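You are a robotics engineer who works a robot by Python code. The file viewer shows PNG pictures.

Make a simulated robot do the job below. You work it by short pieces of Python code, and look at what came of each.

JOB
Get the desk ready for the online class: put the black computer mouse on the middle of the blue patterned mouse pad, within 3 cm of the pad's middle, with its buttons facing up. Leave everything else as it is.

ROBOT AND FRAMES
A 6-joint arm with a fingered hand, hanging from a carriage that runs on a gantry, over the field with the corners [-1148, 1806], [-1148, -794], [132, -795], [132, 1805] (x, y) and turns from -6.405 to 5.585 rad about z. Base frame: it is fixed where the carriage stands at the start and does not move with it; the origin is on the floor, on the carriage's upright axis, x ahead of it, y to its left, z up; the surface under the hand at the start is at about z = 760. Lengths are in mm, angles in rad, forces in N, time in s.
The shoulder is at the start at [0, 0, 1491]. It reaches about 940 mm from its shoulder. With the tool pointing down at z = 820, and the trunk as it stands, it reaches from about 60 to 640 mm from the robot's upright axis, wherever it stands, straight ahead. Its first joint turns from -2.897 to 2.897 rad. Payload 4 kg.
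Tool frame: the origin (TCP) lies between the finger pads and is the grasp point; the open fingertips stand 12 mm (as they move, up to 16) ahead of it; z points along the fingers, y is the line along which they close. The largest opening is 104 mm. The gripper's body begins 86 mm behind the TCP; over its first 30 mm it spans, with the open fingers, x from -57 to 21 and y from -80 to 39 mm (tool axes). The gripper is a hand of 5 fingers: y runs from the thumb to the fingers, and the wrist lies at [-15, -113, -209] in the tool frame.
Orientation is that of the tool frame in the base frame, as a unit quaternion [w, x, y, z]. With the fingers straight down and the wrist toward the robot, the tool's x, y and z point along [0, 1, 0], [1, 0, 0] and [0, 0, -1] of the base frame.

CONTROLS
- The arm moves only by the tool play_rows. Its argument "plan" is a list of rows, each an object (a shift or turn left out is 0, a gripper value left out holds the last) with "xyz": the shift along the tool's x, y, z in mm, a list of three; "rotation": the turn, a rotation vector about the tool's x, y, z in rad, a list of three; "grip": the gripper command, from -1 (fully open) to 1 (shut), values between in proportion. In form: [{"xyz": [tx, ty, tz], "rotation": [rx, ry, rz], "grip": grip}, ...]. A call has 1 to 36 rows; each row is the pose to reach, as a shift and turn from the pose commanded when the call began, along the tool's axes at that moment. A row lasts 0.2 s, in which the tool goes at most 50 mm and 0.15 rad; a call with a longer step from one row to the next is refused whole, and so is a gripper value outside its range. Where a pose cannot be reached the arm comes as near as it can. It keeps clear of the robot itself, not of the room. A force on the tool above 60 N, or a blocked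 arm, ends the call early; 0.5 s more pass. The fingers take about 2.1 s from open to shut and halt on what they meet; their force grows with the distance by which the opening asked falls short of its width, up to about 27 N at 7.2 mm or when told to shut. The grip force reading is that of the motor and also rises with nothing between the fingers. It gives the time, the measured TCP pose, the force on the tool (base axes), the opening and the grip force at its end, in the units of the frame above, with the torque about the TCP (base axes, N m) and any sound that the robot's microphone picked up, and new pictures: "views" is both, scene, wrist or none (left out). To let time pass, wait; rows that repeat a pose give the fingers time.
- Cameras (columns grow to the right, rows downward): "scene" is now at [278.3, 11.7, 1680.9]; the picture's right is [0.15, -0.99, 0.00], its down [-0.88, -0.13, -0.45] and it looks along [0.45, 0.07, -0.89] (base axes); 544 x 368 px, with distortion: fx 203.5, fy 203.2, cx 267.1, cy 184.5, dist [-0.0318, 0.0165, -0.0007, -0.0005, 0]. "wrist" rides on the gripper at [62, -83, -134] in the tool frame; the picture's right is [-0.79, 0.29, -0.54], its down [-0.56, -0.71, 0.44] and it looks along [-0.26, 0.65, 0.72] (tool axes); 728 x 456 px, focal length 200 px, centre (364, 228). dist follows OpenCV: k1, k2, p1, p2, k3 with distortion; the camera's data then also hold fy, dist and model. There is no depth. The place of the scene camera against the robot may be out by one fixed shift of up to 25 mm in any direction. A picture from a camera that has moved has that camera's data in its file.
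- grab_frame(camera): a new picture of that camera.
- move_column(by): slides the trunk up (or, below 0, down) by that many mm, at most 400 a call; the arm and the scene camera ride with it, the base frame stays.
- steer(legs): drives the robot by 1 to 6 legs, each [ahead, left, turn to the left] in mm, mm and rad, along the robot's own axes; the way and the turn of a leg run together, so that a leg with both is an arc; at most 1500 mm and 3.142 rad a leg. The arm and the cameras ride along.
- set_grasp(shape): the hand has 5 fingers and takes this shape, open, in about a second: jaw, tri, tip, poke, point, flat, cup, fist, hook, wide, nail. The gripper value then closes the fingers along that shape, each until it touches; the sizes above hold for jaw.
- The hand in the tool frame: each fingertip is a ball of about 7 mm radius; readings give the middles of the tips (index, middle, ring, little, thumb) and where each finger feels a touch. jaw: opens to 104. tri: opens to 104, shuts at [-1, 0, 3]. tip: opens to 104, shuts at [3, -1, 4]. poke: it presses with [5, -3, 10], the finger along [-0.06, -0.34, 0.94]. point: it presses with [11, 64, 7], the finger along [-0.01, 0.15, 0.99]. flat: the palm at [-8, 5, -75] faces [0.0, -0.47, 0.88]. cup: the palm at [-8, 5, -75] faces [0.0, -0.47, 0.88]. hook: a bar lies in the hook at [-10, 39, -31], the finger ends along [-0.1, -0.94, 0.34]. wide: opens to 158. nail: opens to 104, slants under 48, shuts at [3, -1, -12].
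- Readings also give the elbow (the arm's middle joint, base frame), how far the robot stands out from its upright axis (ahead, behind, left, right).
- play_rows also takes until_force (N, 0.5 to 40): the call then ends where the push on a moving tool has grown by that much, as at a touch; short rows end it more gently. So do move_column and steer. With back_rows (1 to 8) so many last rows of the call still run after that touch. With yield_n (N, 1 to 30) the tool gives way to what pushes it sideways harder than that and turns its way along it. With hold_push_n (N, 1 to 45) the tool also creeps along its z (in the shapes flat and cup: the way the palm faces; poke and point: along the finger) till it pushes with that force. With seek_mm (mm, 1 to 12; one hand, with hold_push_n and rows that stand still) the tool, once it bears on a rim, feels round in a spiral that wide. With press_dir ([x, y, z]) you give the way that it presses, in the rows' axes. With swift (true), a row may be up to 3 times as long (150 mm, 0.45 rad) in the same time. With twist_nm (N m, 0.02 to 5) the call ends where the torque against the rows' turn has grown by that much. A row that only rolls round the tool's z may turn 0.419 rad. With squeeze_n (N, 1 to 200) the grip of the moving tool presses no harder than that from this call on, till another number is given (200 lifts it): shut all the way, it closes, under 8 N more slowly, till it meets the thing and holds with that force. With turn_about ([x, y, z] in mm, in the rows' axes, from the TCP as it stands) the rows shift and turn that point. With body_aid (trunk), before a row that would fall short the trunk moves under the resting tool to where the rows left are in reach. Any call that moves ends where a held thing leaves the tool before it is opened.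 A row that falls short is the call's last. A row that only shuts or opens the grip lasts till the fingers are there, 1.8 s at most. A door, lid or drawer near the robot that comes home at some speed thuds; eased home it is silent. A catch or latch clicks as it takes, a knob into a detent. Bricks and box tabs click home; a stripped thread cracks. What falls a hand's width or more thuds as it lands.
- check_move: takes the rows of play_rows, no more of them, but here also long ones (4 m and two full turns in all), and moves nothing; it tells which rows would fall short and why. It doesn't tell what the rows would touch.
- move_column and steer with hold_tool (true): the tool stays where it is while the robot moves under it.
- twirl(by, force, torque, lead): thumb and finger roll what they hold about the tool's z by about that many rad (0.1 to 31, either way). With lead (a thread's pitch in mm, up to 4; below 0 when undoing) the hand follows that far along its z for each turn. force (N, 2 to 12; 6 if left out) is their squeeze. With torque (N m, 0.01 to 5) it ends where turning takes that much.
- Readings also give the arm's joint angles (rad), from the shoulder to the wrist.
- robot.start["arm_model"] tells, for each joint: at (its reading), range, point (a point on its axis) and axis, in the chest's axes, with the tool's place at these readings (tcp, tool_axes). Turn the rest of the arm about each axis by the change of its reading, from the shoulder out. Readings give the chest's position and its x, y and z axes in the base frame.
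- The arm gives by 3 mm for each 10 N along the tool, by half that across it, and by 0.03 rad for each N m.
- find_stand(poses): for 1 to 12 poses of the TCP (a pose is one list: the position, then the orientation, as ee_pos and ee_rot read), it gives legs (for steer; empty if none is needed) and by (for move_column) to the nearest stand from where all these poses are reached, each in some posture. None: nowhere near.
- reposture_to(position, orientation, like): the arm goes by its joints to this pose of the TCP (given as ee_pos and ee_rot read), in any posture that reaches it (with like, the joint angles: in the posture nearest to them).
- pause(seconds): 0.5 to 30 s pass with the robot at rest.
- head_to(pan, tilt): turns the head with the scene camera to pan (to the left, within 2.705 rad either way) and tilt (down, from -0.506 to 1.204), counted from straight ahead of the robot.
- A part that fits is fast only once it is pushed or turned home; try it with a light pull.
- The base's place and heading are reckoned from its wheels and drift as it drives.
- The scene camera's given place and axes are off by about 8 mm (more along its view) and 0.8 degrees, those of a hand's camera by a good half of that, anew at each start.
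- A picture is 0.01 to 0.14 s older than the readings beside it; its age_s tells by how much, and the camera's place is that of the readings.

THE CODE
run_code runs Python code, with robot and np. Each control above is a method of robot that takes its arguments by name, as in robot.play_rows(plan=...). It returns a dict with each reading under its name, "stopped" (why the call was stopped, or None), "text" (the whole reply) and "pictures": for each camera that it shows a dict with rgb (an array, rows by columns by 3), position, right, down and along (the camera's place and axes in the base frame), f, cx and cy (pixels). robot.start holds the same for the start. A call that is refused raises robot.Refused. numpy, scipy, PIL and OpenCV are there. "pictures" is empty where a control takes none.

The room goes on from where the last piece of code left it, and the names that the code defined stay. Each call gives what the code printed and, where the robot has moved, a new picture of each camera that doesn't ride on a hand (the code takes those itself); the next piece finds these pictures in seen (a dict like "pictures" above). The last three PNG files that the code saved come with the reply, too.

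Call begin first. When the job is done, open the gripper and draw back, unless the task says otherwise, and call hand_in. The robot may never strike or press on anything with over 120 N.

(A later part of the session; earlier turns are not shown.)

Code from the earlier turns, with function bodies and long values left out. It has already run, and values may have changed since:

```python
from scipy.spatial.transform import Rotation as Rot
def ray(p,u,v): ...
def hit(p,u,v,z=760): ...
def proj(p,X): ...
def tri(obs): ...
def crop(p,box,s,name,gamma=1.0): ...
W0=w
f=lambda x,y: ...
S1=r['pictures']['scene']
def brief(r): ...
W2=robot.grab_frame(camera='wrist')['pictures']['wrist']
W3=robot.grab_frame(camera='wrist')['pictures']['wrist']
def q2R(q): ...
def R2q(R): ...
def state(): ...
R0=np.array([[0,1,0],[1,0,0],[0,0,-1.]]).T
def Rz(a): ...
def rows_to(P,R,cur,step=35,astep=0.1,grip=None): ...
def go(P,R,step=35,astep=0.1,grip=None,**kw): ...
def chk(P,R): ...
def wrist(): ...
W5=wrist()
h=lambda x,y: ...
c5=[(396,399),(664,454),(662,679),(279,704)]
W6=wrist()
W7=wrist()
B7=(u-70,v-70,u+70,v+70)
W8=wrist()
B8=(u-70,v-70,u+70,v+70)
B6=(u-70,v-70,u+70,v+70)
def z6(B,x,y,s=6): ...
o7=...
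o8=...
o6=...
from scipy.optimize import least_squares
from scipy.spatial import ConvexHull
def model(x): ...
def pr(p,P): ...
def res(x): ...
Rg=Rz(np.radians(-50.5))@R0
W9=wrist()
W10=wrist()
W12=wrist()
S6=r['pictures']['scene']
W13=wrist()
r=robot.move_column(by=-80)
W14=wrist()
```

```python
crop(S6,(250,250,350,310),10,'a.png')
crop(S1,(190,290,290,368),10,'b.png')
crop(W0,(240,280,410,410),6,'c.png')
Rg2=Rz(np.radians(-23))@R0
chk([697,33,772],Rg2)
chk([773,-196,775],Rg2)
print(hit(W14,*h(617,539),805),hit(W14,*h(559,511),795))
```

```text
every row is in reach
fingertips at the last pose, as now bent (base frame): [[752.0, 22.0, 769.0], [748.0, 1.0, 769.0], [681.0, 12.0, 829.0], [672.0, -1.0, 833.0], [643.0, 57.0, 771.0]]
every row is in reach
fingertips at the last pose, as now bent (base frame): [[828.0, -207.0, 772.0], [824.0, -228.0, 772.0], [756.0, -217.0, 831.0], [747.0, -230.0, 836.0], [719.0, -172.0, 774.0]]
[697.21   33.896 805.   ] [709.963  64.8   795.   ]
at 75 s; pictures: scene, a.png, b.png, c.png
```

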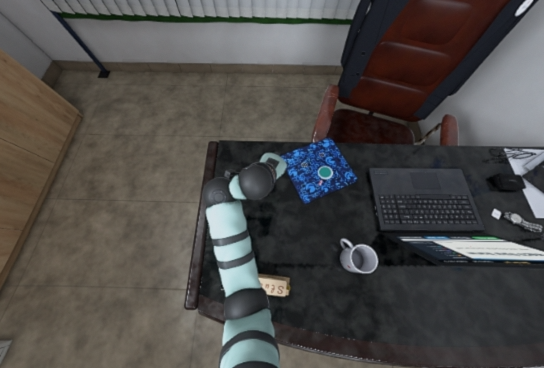

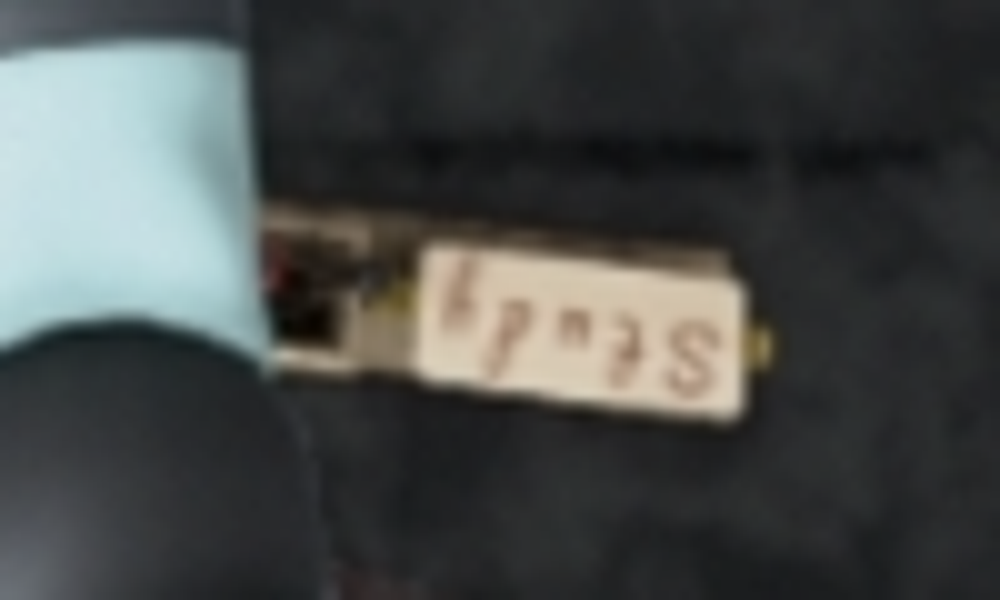

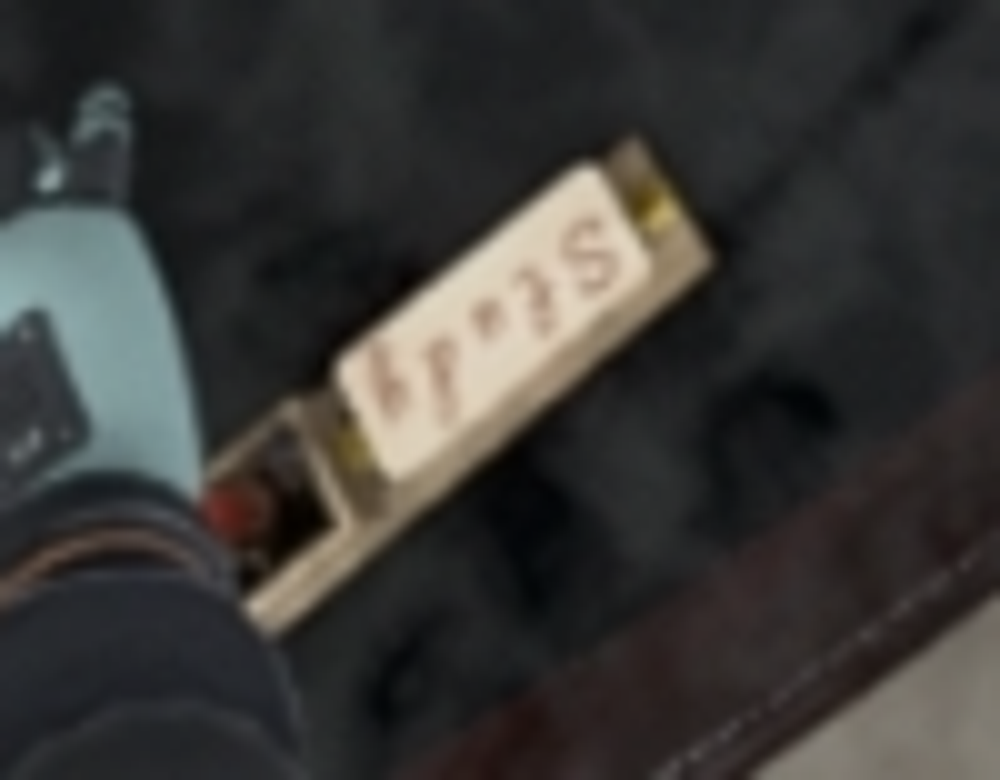

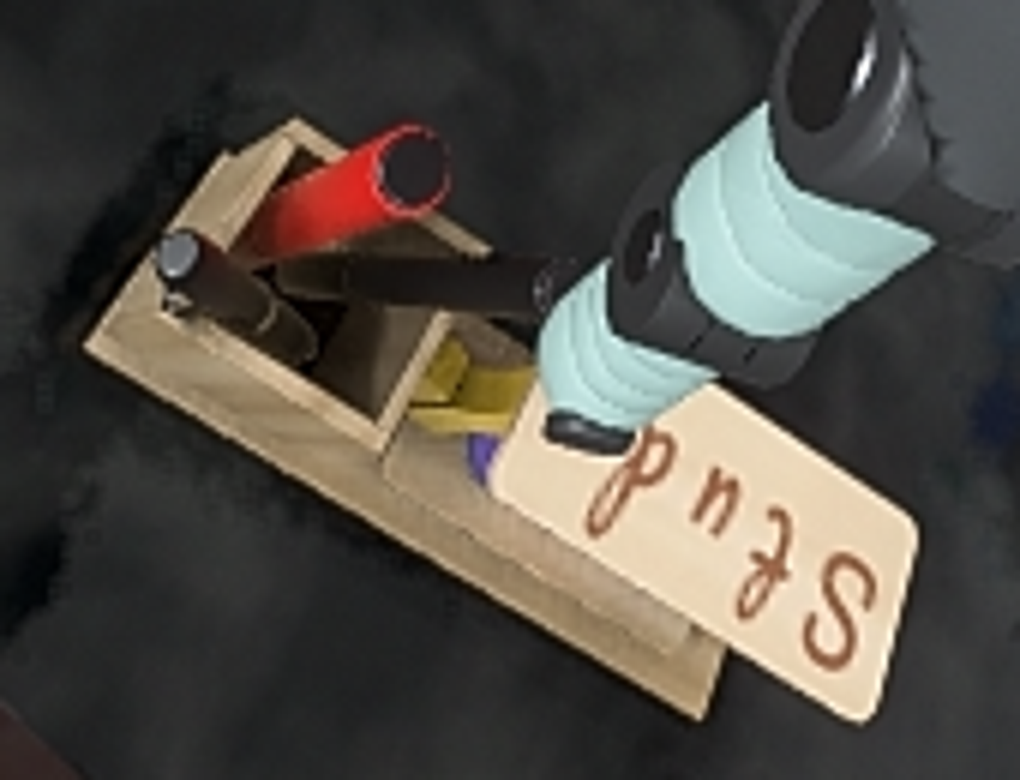

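```python
print(tri([(W0,*z6((240,280),920,530)),(W2,*h(125,708)),(S6,*z6((250,250),748,285,10))]))
print(tri([(W0,*z6((240,280),865,728)),(W2,*h(22,785)),(S6,*z6((250,250),742,422,10))]))
print(tri([(W0,*z6((240,280),412,170)),(S1,*z6((190,290),225,510,10))]))
# camera offset by bundle adjustment
def toolR(p):
    Cc=np.array([[-0.79,0.29,-0.54],[-0.56,-0.71,0.44],[-0.26,0.65,0.72]]).T
    return np.c_[p['right'],p['down'],p['along']]@np.linalg.inv(Cc)
def fix(p,c):
    q=dict(p);Rc=np.c_[p['right'],p['down'],p['along']]
    q['position']=p['position']+toolR(p)@c[:3]
    Rn=Rc@Rot.from_rotvec(c[3:6]).as_matrix()
    q['right'],q['down'],q['along']=Rn.T
    return q
z3=lambda x,y:z6((200,100),x,y,3)
tracks=[([(W7,*z6(B7,476,382)),(W8,*z6(B8,481,386)),(W6,*z6(B6,455,388)),(W9,*h(696,557)),(W10,*z3(552,479))],None),
([(W7,*z6(B7,347,266)),(W8,*z6(B8,288,354)),(W6,*z6(B6,428,266)),(W9,*h(629,528)),(W10,*z3(428,423))],None),
([(W7,*z6(B7,425,334)),(W8,*z6(B8,405,372)),(W6,*z6(B6,443,333)),(W9,*h(667,545)),(W10,*z3(503,457))],None),
([(W6,*h(615,334)),(W9,*h(411,260)),(W12,*z3(16,18))],759.5),
([(W5,*h(548,576)),(W2,*h(625,458)),(W3,*h(350,277)),(W6,*h(906,662))],762.5)]
def res2(c):
    out=[]
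    for obs,z in tracks:
        X,_=tri([(fix(p_,c),u,v) for p_,u,v in obs])
        wgt=0.3 if z==762.5 else 1
        for p_,u,v in obs: out+=list((proj(fix(p_,c),X)-[u,v])*wgt)
        if z: out.append((X[2]-z)*0.5)
    out+=list(c[:3]/5*0.5)+list(c[3:]/0.008*0.5)
    return out
s2=least_squares(res2,np.zeros(6),x_scale=[1,1,1,.003,.003,.003]);cal=s2.x
print(cal,np.std(res2(np.zeros(6))),np.std(s2.fun))
for obs,z in tracks: print(tri([(fix(p_,cal),u,v) for p_,u,v in obs]))
```

```text
(array([357.317, -57.919, 862.176]), [array([2.1, 4.5]), array([-4.5,  6.4]), array([-2.1, -3.4])])
(array([318.554, -52.805, 860.611]), [array([1.7, 5.4]), array([-7.5,  9.4]), array([-2.1, -4. ])])
(array([371.02 ,  94.314, 865.913]), [array([-1.2,  6. ]), array([-1.8, -1.2])])
[ 1.177 -4.495  3.569 -0.002 -0.    -0.005] 1.1666370667202342 0.37401277457730225
(array([684.365, 150.539, 793.035]), [array([-0.3,  0.5]), array([-0.6,  0. ]), array([ 0.5, -0.3]), array([ 0.3, -0. ]), array([0.5, 0.2])])
(array([710.204, 171.859, 783.269]), [array([-0. ,  0.6]), array([ 0. , -0.4]), array([-0.3, -0.2]), array([ 0.5, -0.3]), array([-0.4, -0.2])])
(array([694.924, 159.588, 789.74 ]), [array([-0.7,  0.3]), array([-0.6,  0.1]), array([ 0.2, -0. ]), array([ 1.3, -0.1]), array([-0.1, -0.4])])
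(array([890.311, 218.651, 759.689]), [array([ 0. , -0.3]), array([ 0.7, -0.1]), array([-0.5,  0.7])])
(array([ 748.947, -221.549,  762.481]), [array([ 0.5, -1.2]), array([-0. ,  0.3]), array([-0.9,  0.6]), array([ 0.5, -0.4])])
at 75 s; pictures: none, as the robot has not moved
```

```python
r=robot.move_column(by=20); brief(r)
chk([773,-196,772],Rg2)
r=go([697,33,850],Rg2,step=20)
W15=wrist()
u,v=proj(W15,[697,33,778]).astype(int);B15=(u-70,v-70,u+70,v+70)
crop(W15,B15,6,'a.png',0.7)
u,v=proj(W14,[697,33,778]).astype(int);B14=(u-70,v-70,u+70,v+70)
crop(W14,B14,6,'b.png',0.7)
print([hit(fix(W5,cal),*h(*a),762.5) for a in c5], np.mean([hit(fix(W5,cal),*h(*a),762.5) for a in c5],0))
```

```text
stopped None | time_s 77.5 | ee_pos [679.1, 10.2, 898.1] | ee_rot [0.0, 0.819, 0.574, -0.001] | ft_force [0.5, -0.1, 0.0] | opening 97.2 | grip_force 0.0 | joint angles [-0.269, 0.438, 0.0, 1.644, 1.464, -1.213, -0.941] | elbow [315.2, 44.1, 1017.4] | robot x, y, heading [128.2, -4.7, 0.007] | trunk travel left (down, up) [-291.0, 307.0] | 
every row is in reach
fingertips at the last pose, as now bent (base frame): [[829.0, -208.0, 768.0], [824.0, -228.0, 768.0], [756.0, -217.0, 828.0], [747.0, -230.0, 833.0], [719.0, -173.0, 771.0]]
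stopped None | time_s 79.7 | ee_pos [698.3, 33.3, 849.5] | ee_rot [0.002, 0.832, 0.554, 0.0] | ft_force [0.6, -0.1, 0.1] | opening 97.2 | grip_force 0.0 | joint angles [-0.3, 0.394, 0.0, 1.489, 1.108, -1.121, -0.475] | elbow [301.6, 48.7, 1010.9] | robot x, y, heading [128.2, -4.7, 0.007] | trunk travel left (down, up) [-291.0, 307.0] | 
[array([812.449, -39.174, 762.5  ]), array([ 921.835, -256.622,  762.5  ]), array([ 716.531, -352.752,  762.5  ]), array([ 616.837, -133.636,  762.5  ])] [ 766.913 -195.546  762.5  ]
at 80 s; pictures: scene, a.png, b.png
```

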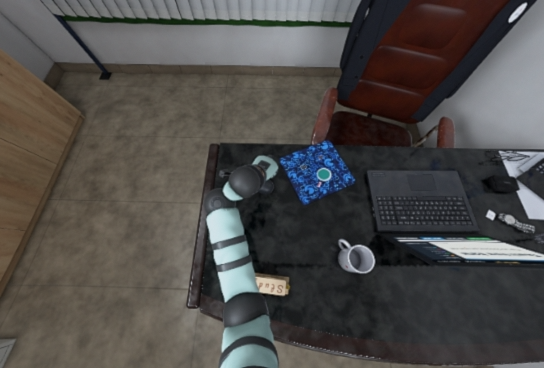

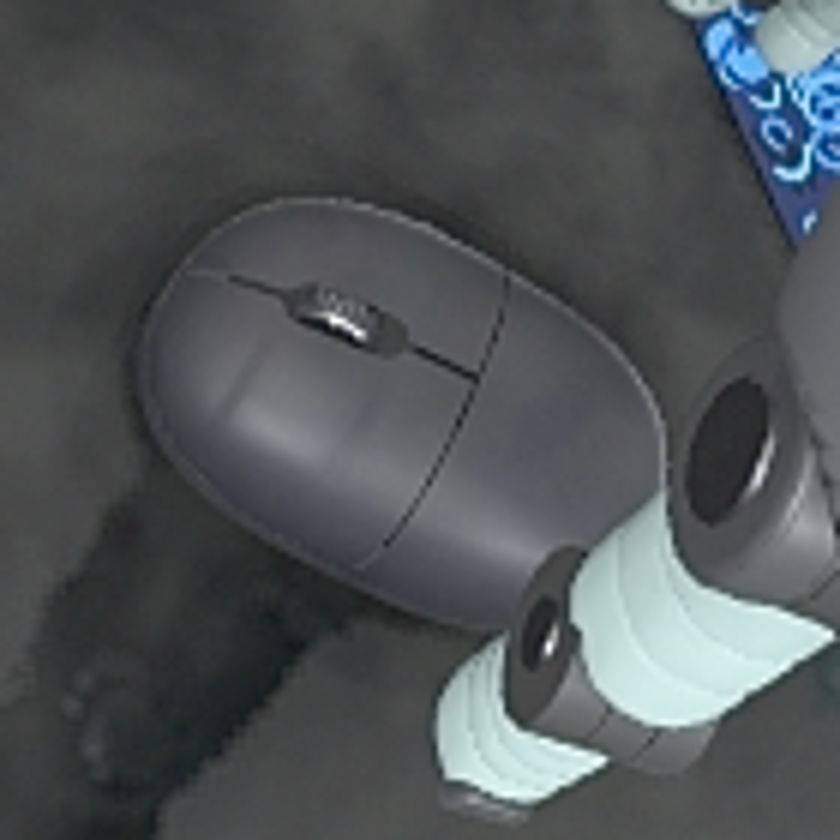

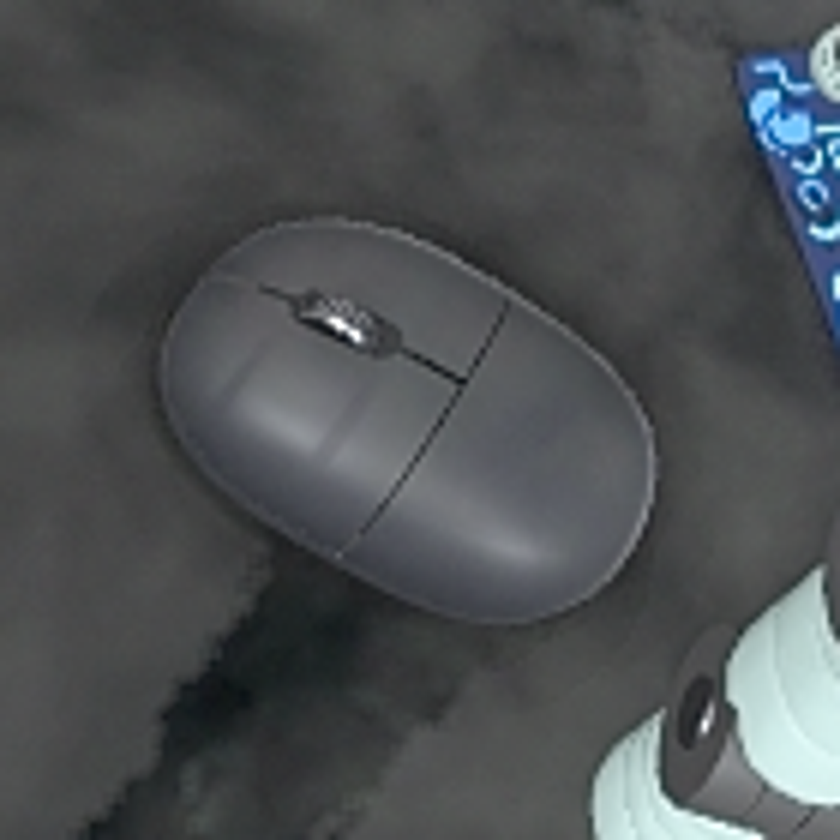

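```python
o15=[(320,198),(250,213),(185,268),(145,335),(137,385),(160,450),(215,505),(290,555),(370,597),(460,628),(666,450),(650,390),(600,330),(510,272),(440,232),(380,207)]
o14=[(330,216),(265,230),(205,275),(168,335),(161,390),(185,450),(245,507),(335,562),(420,605),(500,624),(570,610),(630,560),(655,480),(640,410),(590,355),(510,298),(440,252),(385,225)]
def fit(views,x0,free):
    x0=np.array(x0,float)
    def rs(y):
        x=x0.copy();x[free]=y;P=model(x);out=[]
        for p_,B,o in views:
            H=ConvexHull(pr(fix(p_,cal),P)).equations
            q=np.array([z6(B,*k) for k in o])
            out+=list((q@H[:,:2].T+H[:,2]).max(1))
        return out
    s=least_squares(rs,x0[free],diff_step=1e-4);x=x0.copy();x[free]=s.x
    print(x,np.degrees(x[2]),np.std(s.fun));return x
xa=fit([(W7,B7,o7),(W8,B8,o8),(W6,B6,o6)],[685,150,0.7,49,30,759.5,8,33.5,0.76],[0,1,2,3,4,6,8])
x0=xa.copy();x0[:3]=[697,33,1.17]
xb=fit([(W15,B15,o15),(W14,B14,o14)],x0,[0,1,2])
for p_,B,a,b in [(W15,B15,(480,380),(285,298)),(W14,B14,(467,382),(295,303))]:
    T=hit(fix(p_,cal),*z6(B,*a),793);F=hit(fix(p_,cal),*z6(B,*b),783.3);print(T,F,np.degrees(np.arctan2(*(F-T)[[1,0]])))
```

```text
[683.738 150.092   0.71   51.294  31.781 759.5     5.84   33.5     0.773] 40.657064397402905 0.49671719228886474
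[695.766  33.291   1.214  51.294  31.781 759.5     5.84   33.5     0.773] 69.54804374824356 0.612181939884985
[696.551  33.951 793.   ] [709.135  66.308 783.3  ] 68.74821346350036
[695.732  33.536 793.   ] [707.66   65.258 783.3  ] 69.39403710805334
at 80 s; pictures: none, as the robot has not moved
```

```python
Rg2=Rz(np.radians(69.3-90))@R0
G=np.array([696,33.5,0])-Rg2[:,0]*0.5-Rg2[:,1]*0.5
r=robot.play_rows(plan=[{'grip':-0.55}]*4); 
r=go([G[0],G[1],805],Rg2,step=12); print(r['fingertips'])
r=go([G[0],G[1],782],Rg2,step=4,until_force=3); print(r.get('touch'))
r=go([G[0],G[1],777],Rg2,step=2,until_force=3); print(r.get('touch'))
W16=wrist(); crop(W16,(200,100,520,400),3,'w.png',0.7)
```

```text
stopped None | time_s 85.6 | ee_pos [693.1, 32.7, 805.5] | ee_rot [-0.002, 0.822, 0.57, 0.001] | ft_force [0.7, -0.5, -0.1] | opening 80.5 | grip_force 0.1 | joint angles [-0.264, 0.321, 0.0, 1.438, 0.819, -1.07, -0.227] | elbow [278.7, 32.4, 997.1] | robot x, y, heading [128.2, -4.7, 0.007] | trunk travel left (down, up) [-291.0, 307.0] | 
[[9.8, 46.7, 3.6], [-9.4, 47.6, 3.7], [-26.0, -7.3, -55.7], [-41.9, -10.0, -62.3], [-0.1, -47.4, 2.5]]
stopped None | time_s 87.7 | ee_pos [696.5, 33.5, 782.0] | ee_rot [-0.002, 0.822, 0.569, 0.001] | ft_force [-0.7, -0.3, -0.2] | opening 80.5 | grip_force 0.0 | joint angles [-0.251, 0.312, 0.0, 1.37, 0.714, -1.016, -0.119] | elbow [274.6, 29.9, 996.4] | robot x, y, heading [128.2, -4.7, 0.007] | trunk travel left (down, up) [-291.0, 307.0] | 
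None
stopped None | time_s 89.5 | ee_pos [694.1, 33.7, 777.9] | ee_rot [0.003, 0.823, 0.568, -0.002] | ft_force [0.8, 0.3, 0.1] | opening 80.5 | grip_force 0.1 | joint angles [-0.257, 0.309, 0.0, 1.36, 0.716, -1.002, -0.117] | elbow [273.5, 30.2, 993.8] | robot x, y, heading [128.2, -4.7, 0.007] | trunk travel left (down, up) [-291.0, 307.0] | 
None
at 89 s; pictures: scene, w.png
```

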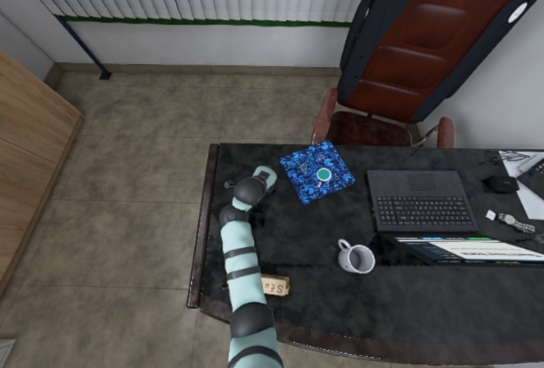

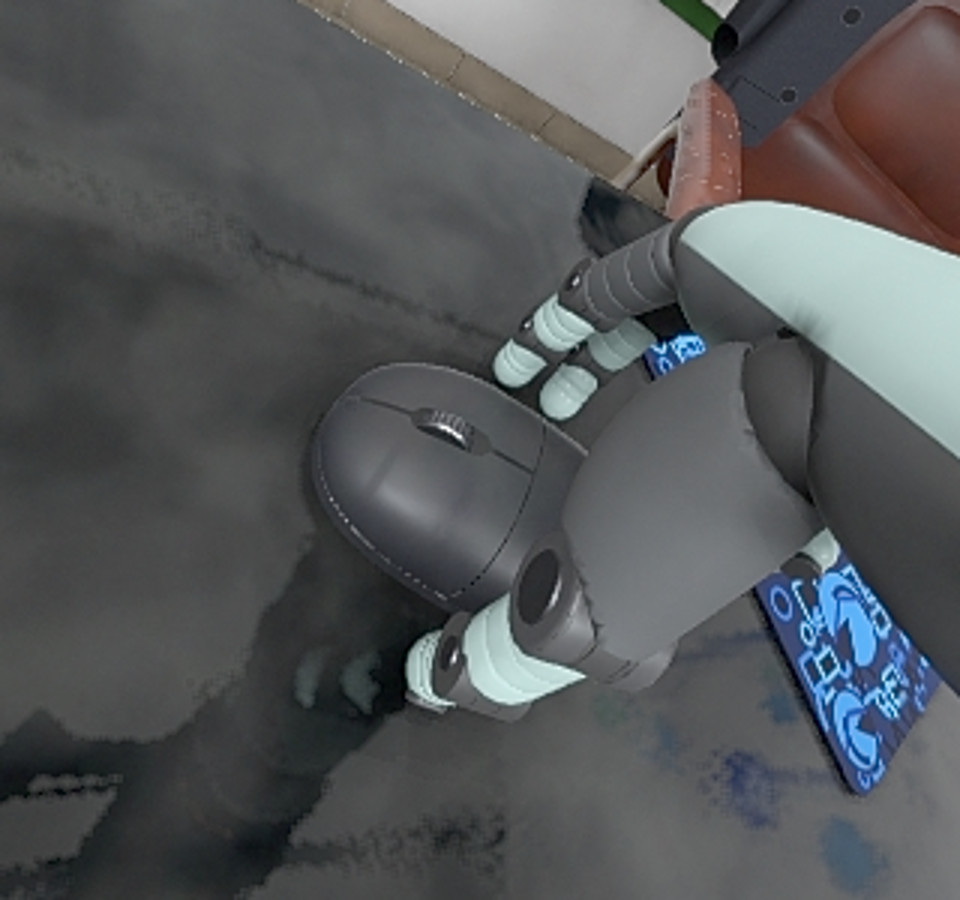

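```python
r=robot.play_rows(plan=[{'xyz':[0,0.8*min(1,z/4),z]} for z in np.arange(1,11.1,1)],until_force=2.5); brief(r); print(r.get('touch'),r['fingertips'])
r=robot.pause(seconds=1); print(r['mean force'] if 'mean force' in r else r['text'], r['ee_pos'], r.get('touch'))
```

```text
stopped stopped in row 8: the force on the tool changed by as much as was asked; the commanded pose now lies on the row's line, as far along as the tool got | time_s 91.6 | ee_pos [696.9, 33.5, 772.4] | ee_rot [0.003, 0.823, 0.568, -0.002] | ft_force [-0.6, 0.0, 1.6] | opening 80.5 | grip_force 0.0 | joint angles [-0.251, 0.311, 0.0, 1.34, 0.693, -0.986, -0.094] | elbow [273.6, 31.0, 992.7] | robot x, y, heading [128.2, -4.7, 0.007] | trunk travel left (down, up) [-291.0, 307.0] | 
[None, [-7.6, 48.5, 12.3], None, None, None] [[9.8, 46.7, 3.6], [-9.4, 47.6, 3.7], [-26.0, -7.3, -55.7], [-41.9, -10.0, -62.3], [-0.1, -47.4, 2.5]]
[0.01, 0.25, 0.97] [696.9, 33.5, 772.4] [None, [-7.7, 48.0, 12.5], None, None, None]
at 93 s; pictures: scene
```

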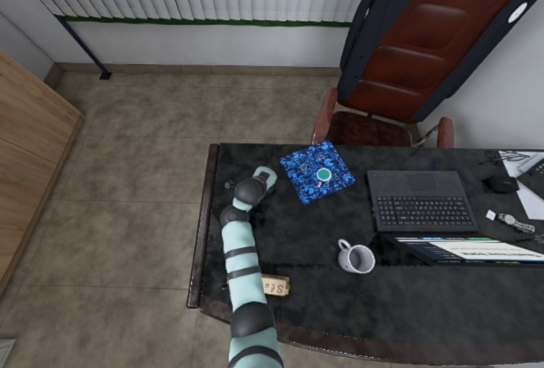

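```python
r=robot.play_rows(plan=[{'grip':g} for g in [-0.45,-0.35,-0.27,-0.2,-0.1,0.1,1,1]],squeeze_n=11); brief(r); print(r.get('touch'),r['fingertips'],r.get('mean force'))
Wa=wrist(); crop(Wa,(280,190,420,330),6,'a.png',0.7)
r=robot.play_rows(plan=[{'xyz':[0,0,-z]} for z in [1,2,4,6,8,8]]); brief(r); print(r.get('touch'),r['fingertips'])
Wb=wrist(); crop(Wb,(280,190,420,330),6,'b.png',0.7)
r=robot.pause(seconds=5); brief(r); print(r.get('touch'),r['fingertips'],r.get('mean force'))
Wc=wrist(); crop(Wc,(280,190,420,330),6,'c.png',0.7)
```

```text
stopped None | time_s 95.3 | ee_pos [696.9, 33.6, 772.7] | ee_rot [0.002, 0.822, 0.569, -0.002] | ft_force [0.1, 0.4, 1.9] | opening 56.2 | grip_force 11.1 | joint angles [-0.251, 0.311, 0.0, 1.34, 0.693, -0.988, -0.094] | elbow [275.9, 31.8, 993.6] | robot x, y, heading [128.2, -4.7, 0.007] | trunk travel left (down, up) [-291.0, 307.0] | 
[[9.1, 32.8, 6.5], [-10.1, 31.4, 3.8], None, None, [-1.6, -29.1, 3.9]] [[9.8, 37.3, 3.9], [-9.4, 36.9, 3.9], [-26.9, -5.8, -63.7], [-41.8, -8.9, -67.8], [-0.2, -33.8, 3.4]] [-0.16, 0.27, 1.57]
stopped None | time_s 96.8 | ee_pos [695.8, 32.9, 779.4] | ee_rot [0.002, 0.822, 0.569, -0.003] | ft_force [-0.6, -0.4, -0.8] | opening 55.1 | grip_force 11.0 | joint angles [-0.257, 0.312, 0.0, 1.363, 0.721, -1.005, -0.124] | elbow [275.4, 31.7, 989.9] | robot x, y, heading [128.2, -4.7, 0.007] | trunk travel left (down, up) [-291.0, 307.0] | 
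[[9.5, 31.3, 4.9], [-9.2, 32.3, 4.1], None, None, [-0.8, -27.7, 4.1]] [[9.5, 36.3, 3.7], [-9.4, 36.9, 3.9], [-27.0, -4.9, -65.7], [-42.9, -8.0, -69.8], [-0.7, -32.9, 3.4]]
stopped None | time_s 101.8 | ee_pos [695.7, 32.9, 779.3] | ee_rot [0.002, 0.822, 0.569, -0.003] | ft_force [0.1, 0.4, -1.0] | opening 55.0 | grip_force 10.7 | joint angles [-0.257, 0.312, 0.0, 1.363, 0.721, -1.005, -0.124] | elbow [275.4, 31.7, 989.9] | robot x, y, heading [128.2, -4.7, 0.007] | trunk travel left (down, up) [-291.0, 307.0] | 
[[8.8, 32.0, 5.2], [-10.0, 32.1, 4.6], None, None, [-0.2, -28.4, 4.1]] [[9.5, 36.3, 3.7], [-9.9, 36.7, 2.9], [-27.2, -4.2, -65.6], [-43.0, -6.4, -71.2], [-0.7, -32.9, 3.4]] [0.03, 0.06, -0.7]
at 102 s; pictures: scene, a.png, b.png, c.png
```

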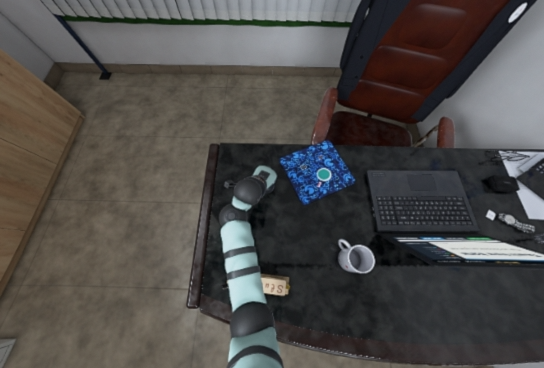

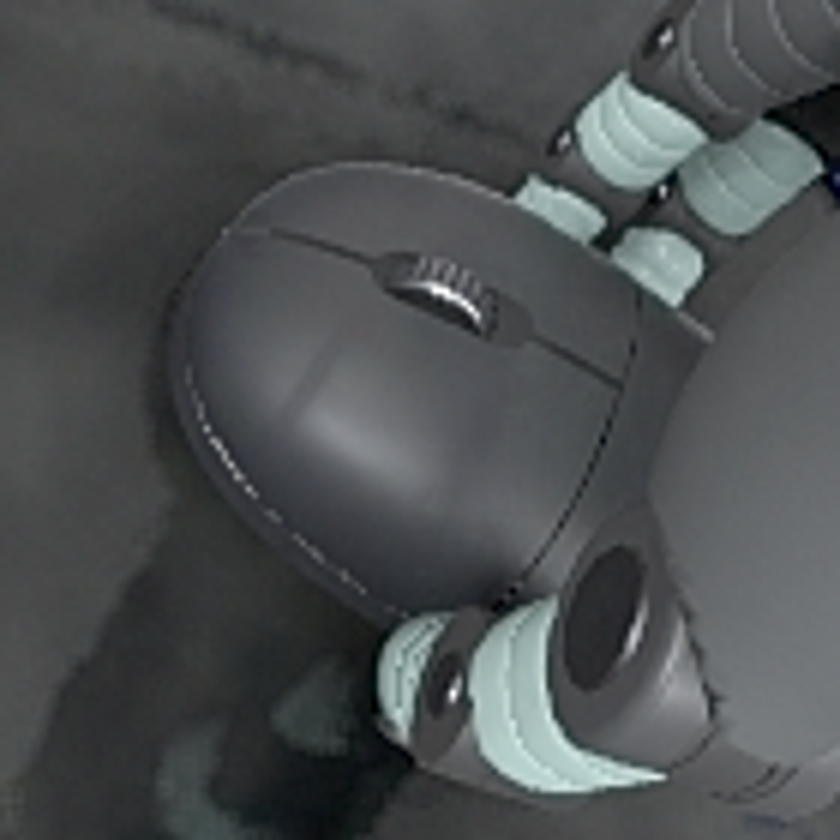

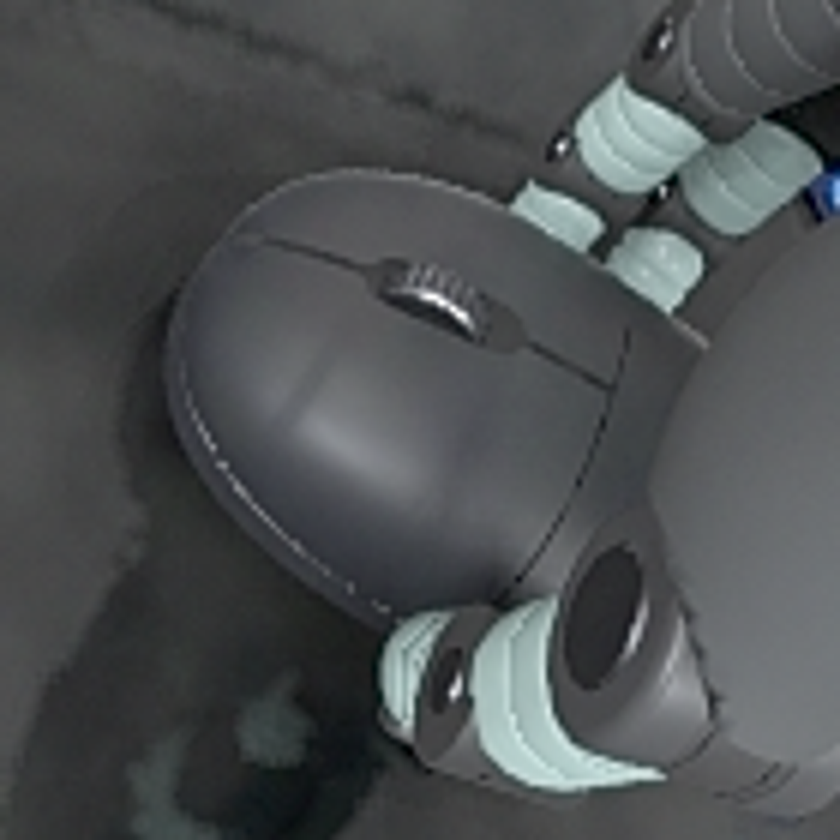

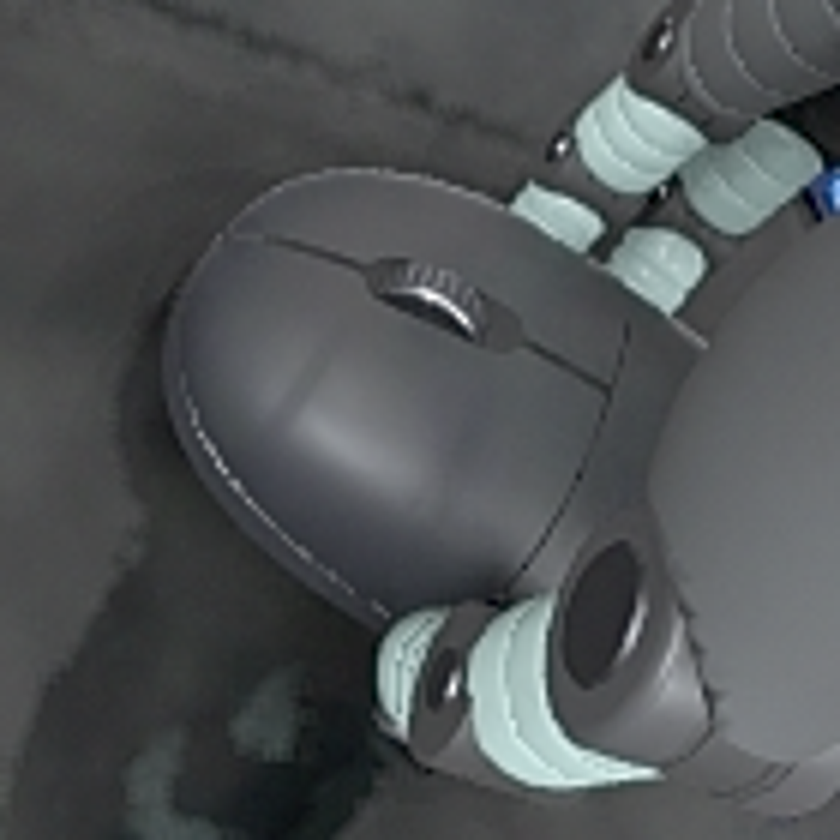

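```python
padc=np.array([hit(fix(W5,cal),*h(*a),762.5) for a in c5])
d1=hit(fix(W14,cal),*h(707,430),762.5)-padc[0]; d4=hit(fix(W14,cal),*h(811,701),762.5)-padc[3]
print(d1,d4)
PC=padc.mean(0)+(d1+d4)/2; print(PC)
assert np.linalg.norm(PC-padc.mean(0))<15
def smooth(P,R,n,**kw):
    cur=state();Pc=np.array(cur['ee_pos']);Rc=q2R(cur['ee_rot'])
    d=Rc.T@(np.array(P,float)-Pc); rv=Rot.from_matrix(Rc.T@R).as_rotvec()
    ss=(1-np.cos(np.pi*np.arange(1,n+1)/n))/2
    r=robot.play_rows(plan=[{'xyz':(d*k).tolist(),'rotation':(rv*k).tolist()} for k in ss],**kw); brief(r); return r
r=smooth([696,33,792],Rg2,5)
Tg=PC-Rg2[:,1]*1.5
if r['stopped'] is None:
    r=smooth([Tg[0],Tg[1],792],Rg2,32); print(r.get('touch'))
W17=wrist(); crop(W17,(0,0,728,456),2,'w.png',0.8)
```

```text
[4.077 1.04  0.   ] [1.238 2.07  0.   ]
[ 769.57  -193.991  762.5  ]
stopped None | time_s 103.7 | ee_pos [697.3, 34.0, 791.6] | ee_rot [-0.001, 0.822, 0.569, 0.0] | ft_force [-0.4, 0.9, -0.6] | opening 55.0 | grip_force 11.1 | joint angles [-0.257, 0.318, 0.0, 1.398, 0.754, -1.038, -0.161] | elbow [276.6, 35.1, 995.6] | robot x, y, heading [128.2, -4.7, 0.007] | trunk travel left (down, up) [-291.0, 307.0] | 
stopped None | time_s 111.0 | ee_pos [766.7, -195.3, 793.2] | ee_rot [-0.001, 0.822, 0.569, 0.0] | ft_force [-0.1, -0.7, -0.4] | opening 54.1 | grip_force 11.1 | joint angles [0.293, 0.545, 0.0, 1.03, 0.068, -0.93, 0.003] | elbow [347.3, -70.8, 1037.9] | robot x, y, heading [128.2, -4.7, 0.007] | trunk travel left (down, up) [-291.0, 307.0] | 
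[[8.8, 33.4, 3.8], [-10.2, 31.7, 4.6], None, None, [-0.8, -26.9, 4.4]]
at 111 s; pictures: scene, w.png
```

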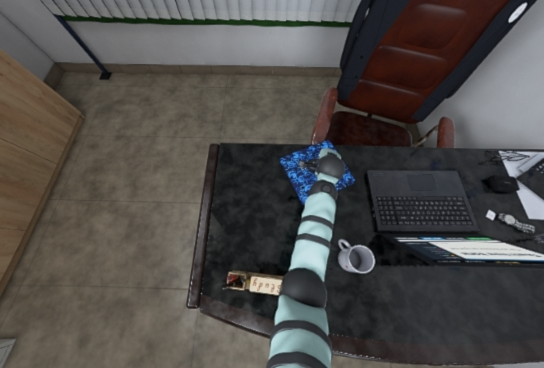

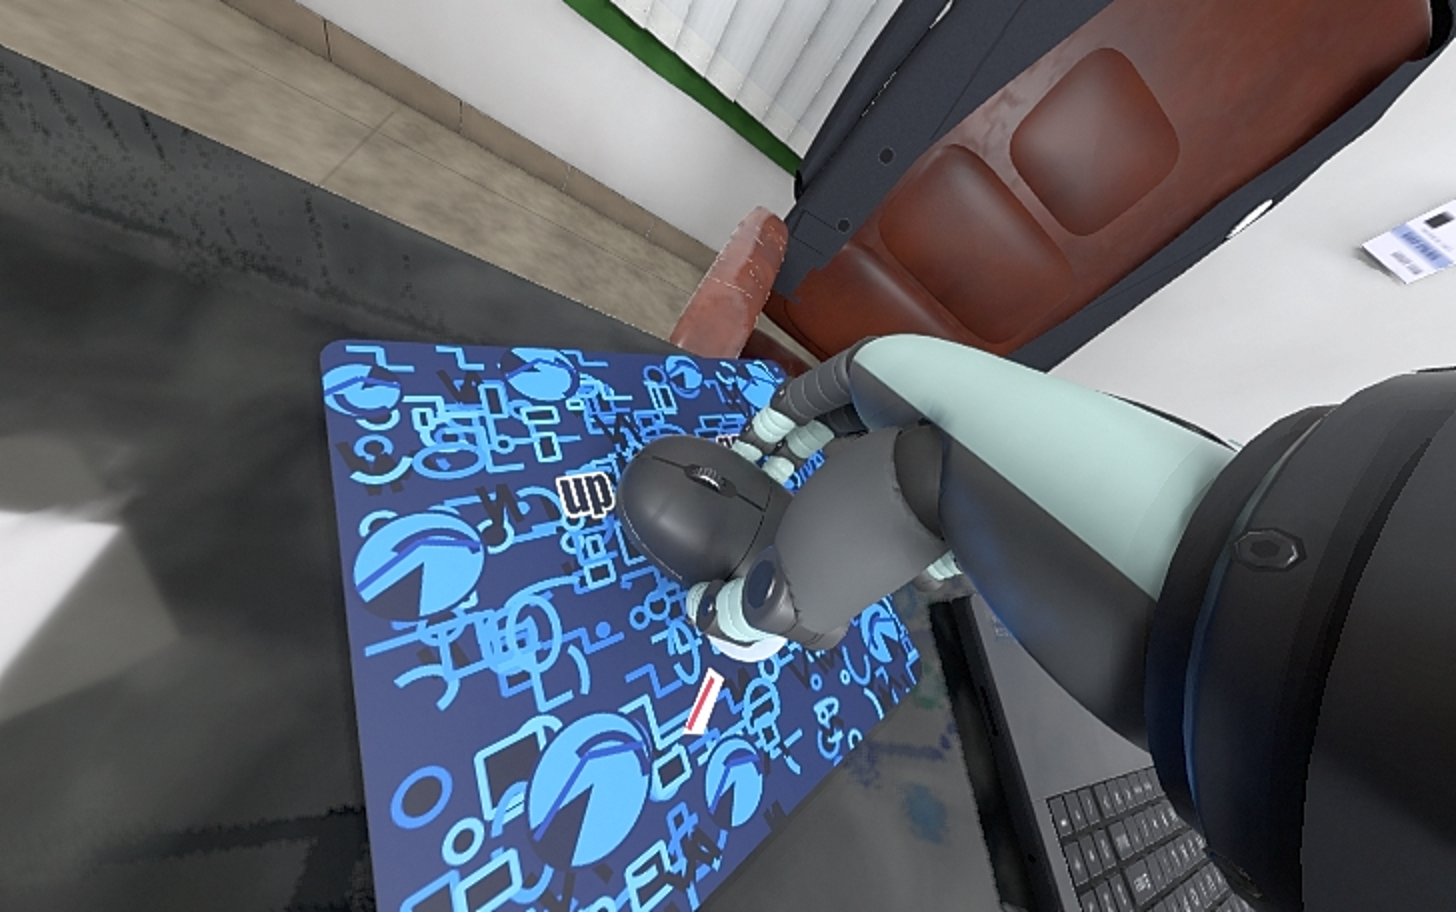

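```python
print(hit(fix(W17,cal),*h(318,339),762.5),hit(fix(W17,cal),*h(922,672),762.5))
r=robot.play_rows(plan=[{'xyz':[0,1*min(1,z/8),z]} for z in np.arange(1.5,24.1,1.5)],until_force=2.5); brief(r); print(r.get('touch'))
r=robot.pause(seconds=0.6); print(r.get('mean force'), r['ee_pos'])
W18=wrist(); crop(W18,(200,100,520,400),3,'w.png',0.8)
```

```text
[816.25  -36.718 762.5  ] [ 718.528 -344.508  762.5  ]
stopped stopped in row 13: the force on the tool changed by as much as was asked; the commanded pose now lies on the row's line, as far along as the tool got | time_s 114.1 | ee_pos [768.0, -195.6, 777.3] | ee_rot [-0.001, 0.822, 0.569, 0.0] | ft_force [-0.2, -0.2, 0.3] | opening 54.5 | grip_force 10.9 | joint angles [0.291, 0.557, 0.0, 0.962, 0.065, -0.873, 0.009] | elbow [349.0, -69.8, 1041.7] | robot x, y, heading [128.2, -4.7, 0.007] | trunk travel left (down, up) [-291.0, 307.0] | 
[[9.0, 31.9, 3.9], [-10.0, 32.3, 4.2], None, None, [-1.5, -27.6, 3.3]]
[-0.08, -0.16, -0.06] [767.7, -195.5, 777.2]
at 115 s; pictures: scene, w.png
```

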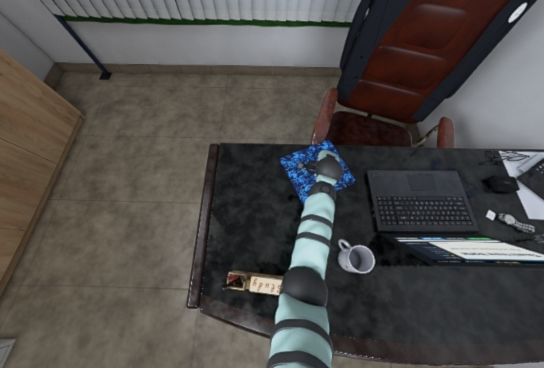

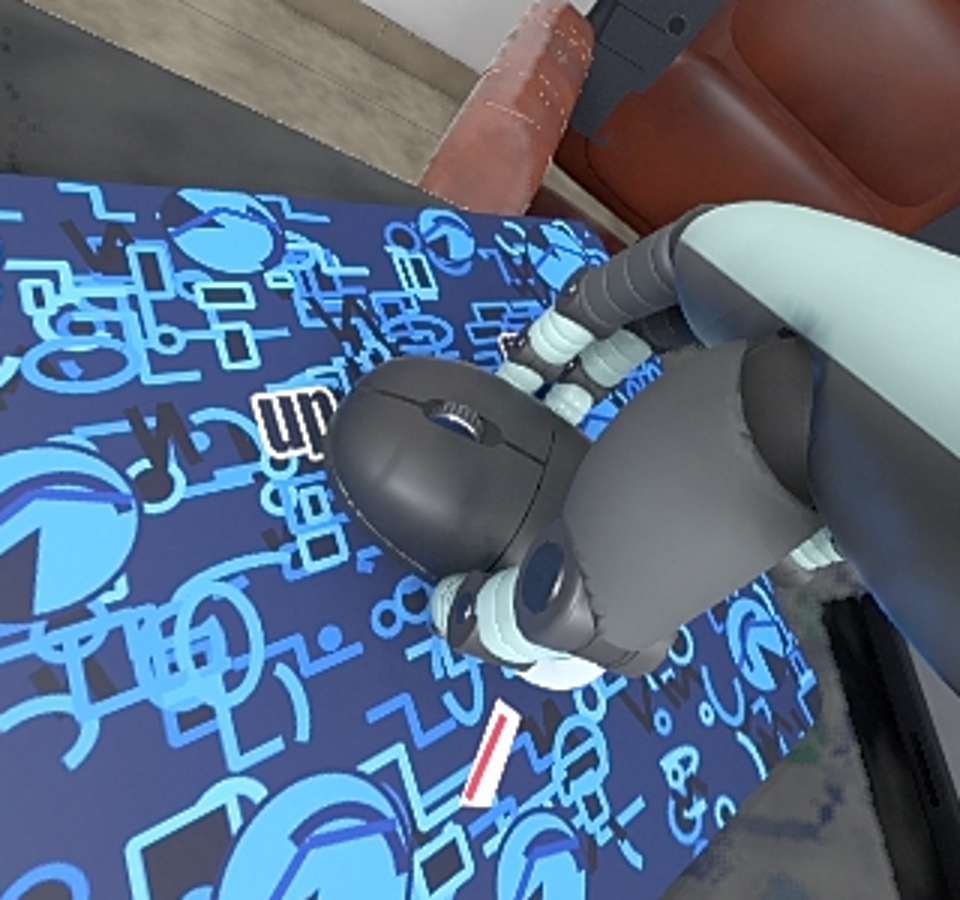

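```python
r=robot.play_rows(plan=[{'grip':g} for g in [0,-0.1,-0.2,-0.3,-0.4,-0.5,-0.6,-0.7,-0.7]]); brief(r); print(r.get('touch'),r['fingertips'])
if r['opening']>75:
    r=robot.play_rows(plan=[{'xyz':[0,0,-z]} for z in [3,8,16,28,42,60,80,100]]); brief(r)
W19=wrist(); crop(W19,(0,0,728,456),2,'w.png',0.8)
```

```text
stopped None | time_s 117.6 | ee_pos [767.8, -195.5, 777.1] | ee_rot [-0.001, 0.822, 0.569, 0.0] | ft_force [1.1, -0.4, 0.2] | opening 89.6 | grip_force 0.1 | joint angles [0.293, 0.555, 0.0, 0.962, 0.063, -0.873, 0.01] | elbow [351.0, -73.4, 1041.6] | robot x, y, heading [128.2, -4.7, 0.007] | trunk travel left (down, up) [-291.0, 307.0] | 
None [[9.6, 51.4, 4.3], [-9.2, 50.9, 3.9], [-26.5, -6.6, -56.4], [-42.7, -8.4, -62.2], [0.5, -51.6, 3.4]]
stopped None | time_s 119.7 | ee_pos [766.0, -194.1, 876.6] | ee_rot [-0.001, 0.822, 0.569, 0.0] | ft_force [-0.3, 0.4, 0.1] | opening 89.5 | grip_force 0.0 | joint angles [0.283, 0.552, 0.0, 1.278, 0.122, -1.183, -0.049] | elbow [349.7, -69.7, 1039.5] | robot x, y, heading [128.2, -4.7, 0.007] | trunk travel left (down, up) [-291.0, 307.0] |
at 120 s; pictures: scene, w.png
```

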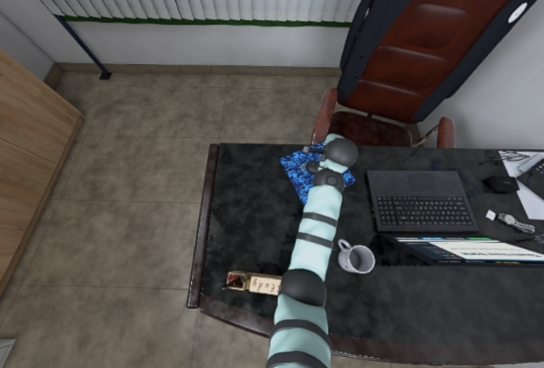

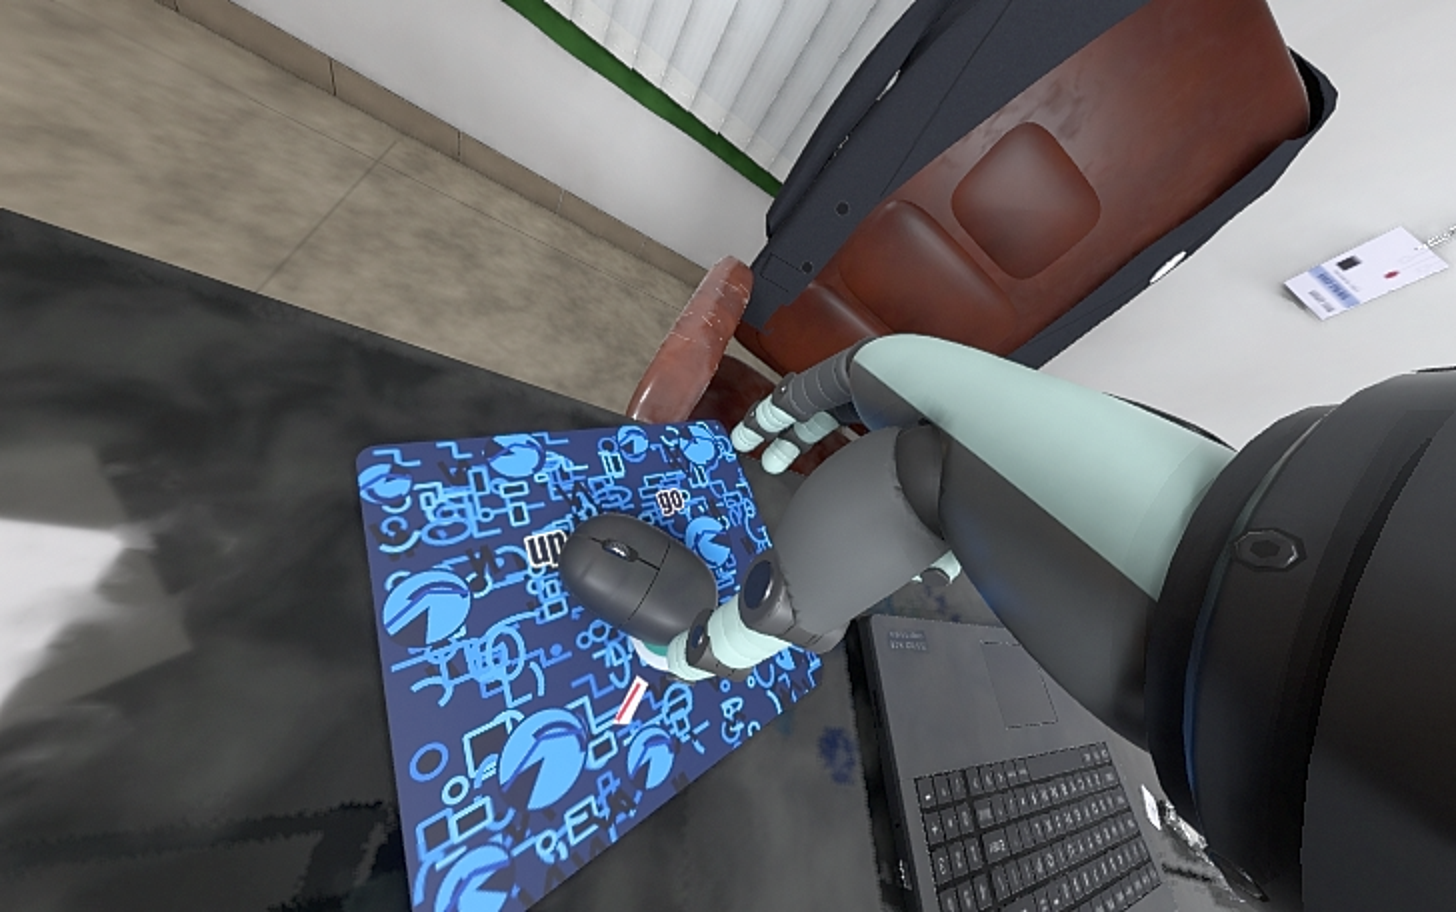

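```python
r=robot.move_column(by=170); brief(r)
r=go([700,-250,1040],Rz(np.radians(-15))@R0,grip=-1)
W20=wrist(); crop(W20,(140,160,400,400),4,'w.png',0.8)
```

```text
stopped None | time_s 122.3 | ee_pos [767.7, -194.2, 1045.6] | ee_rot [-0.001, 0.822, 0.569, 0.0] | ft_force [-0.3, -0.4, -0.1] | opening 89.5 | grip_force 0.1 | joint angles [0.283, 0.552, 0.0, 1.283, 0.126, -1.19, -0.051] | elbow [347.9, -72.1, 1205.6] | robot x, y, heading [128.2, -4.7, 0.007] | trunk travel left (down, up) [-461.0, 137.0] | 
stopped None | time_s 124.1 | ee_pos [700.0, -249.4, 1038.5] | ee_rot [0.001, 0.795, 0.606, 0.001] | ft_force [0.6, 0.2, 0.2] | opening 97.2 | grip_force 0.0 | joint angles [0.536, 0.452, 0.0, 1.435, -0.482, -1.218, 0.243] | elbow [299.7, -109.4, 1185.1] | robot x, y, heading [128.2, -4.7, 0.007] | trunk travel left (down, up) [-461.0, 137.0] |
at 124 s; pictures: scene, w.png
```

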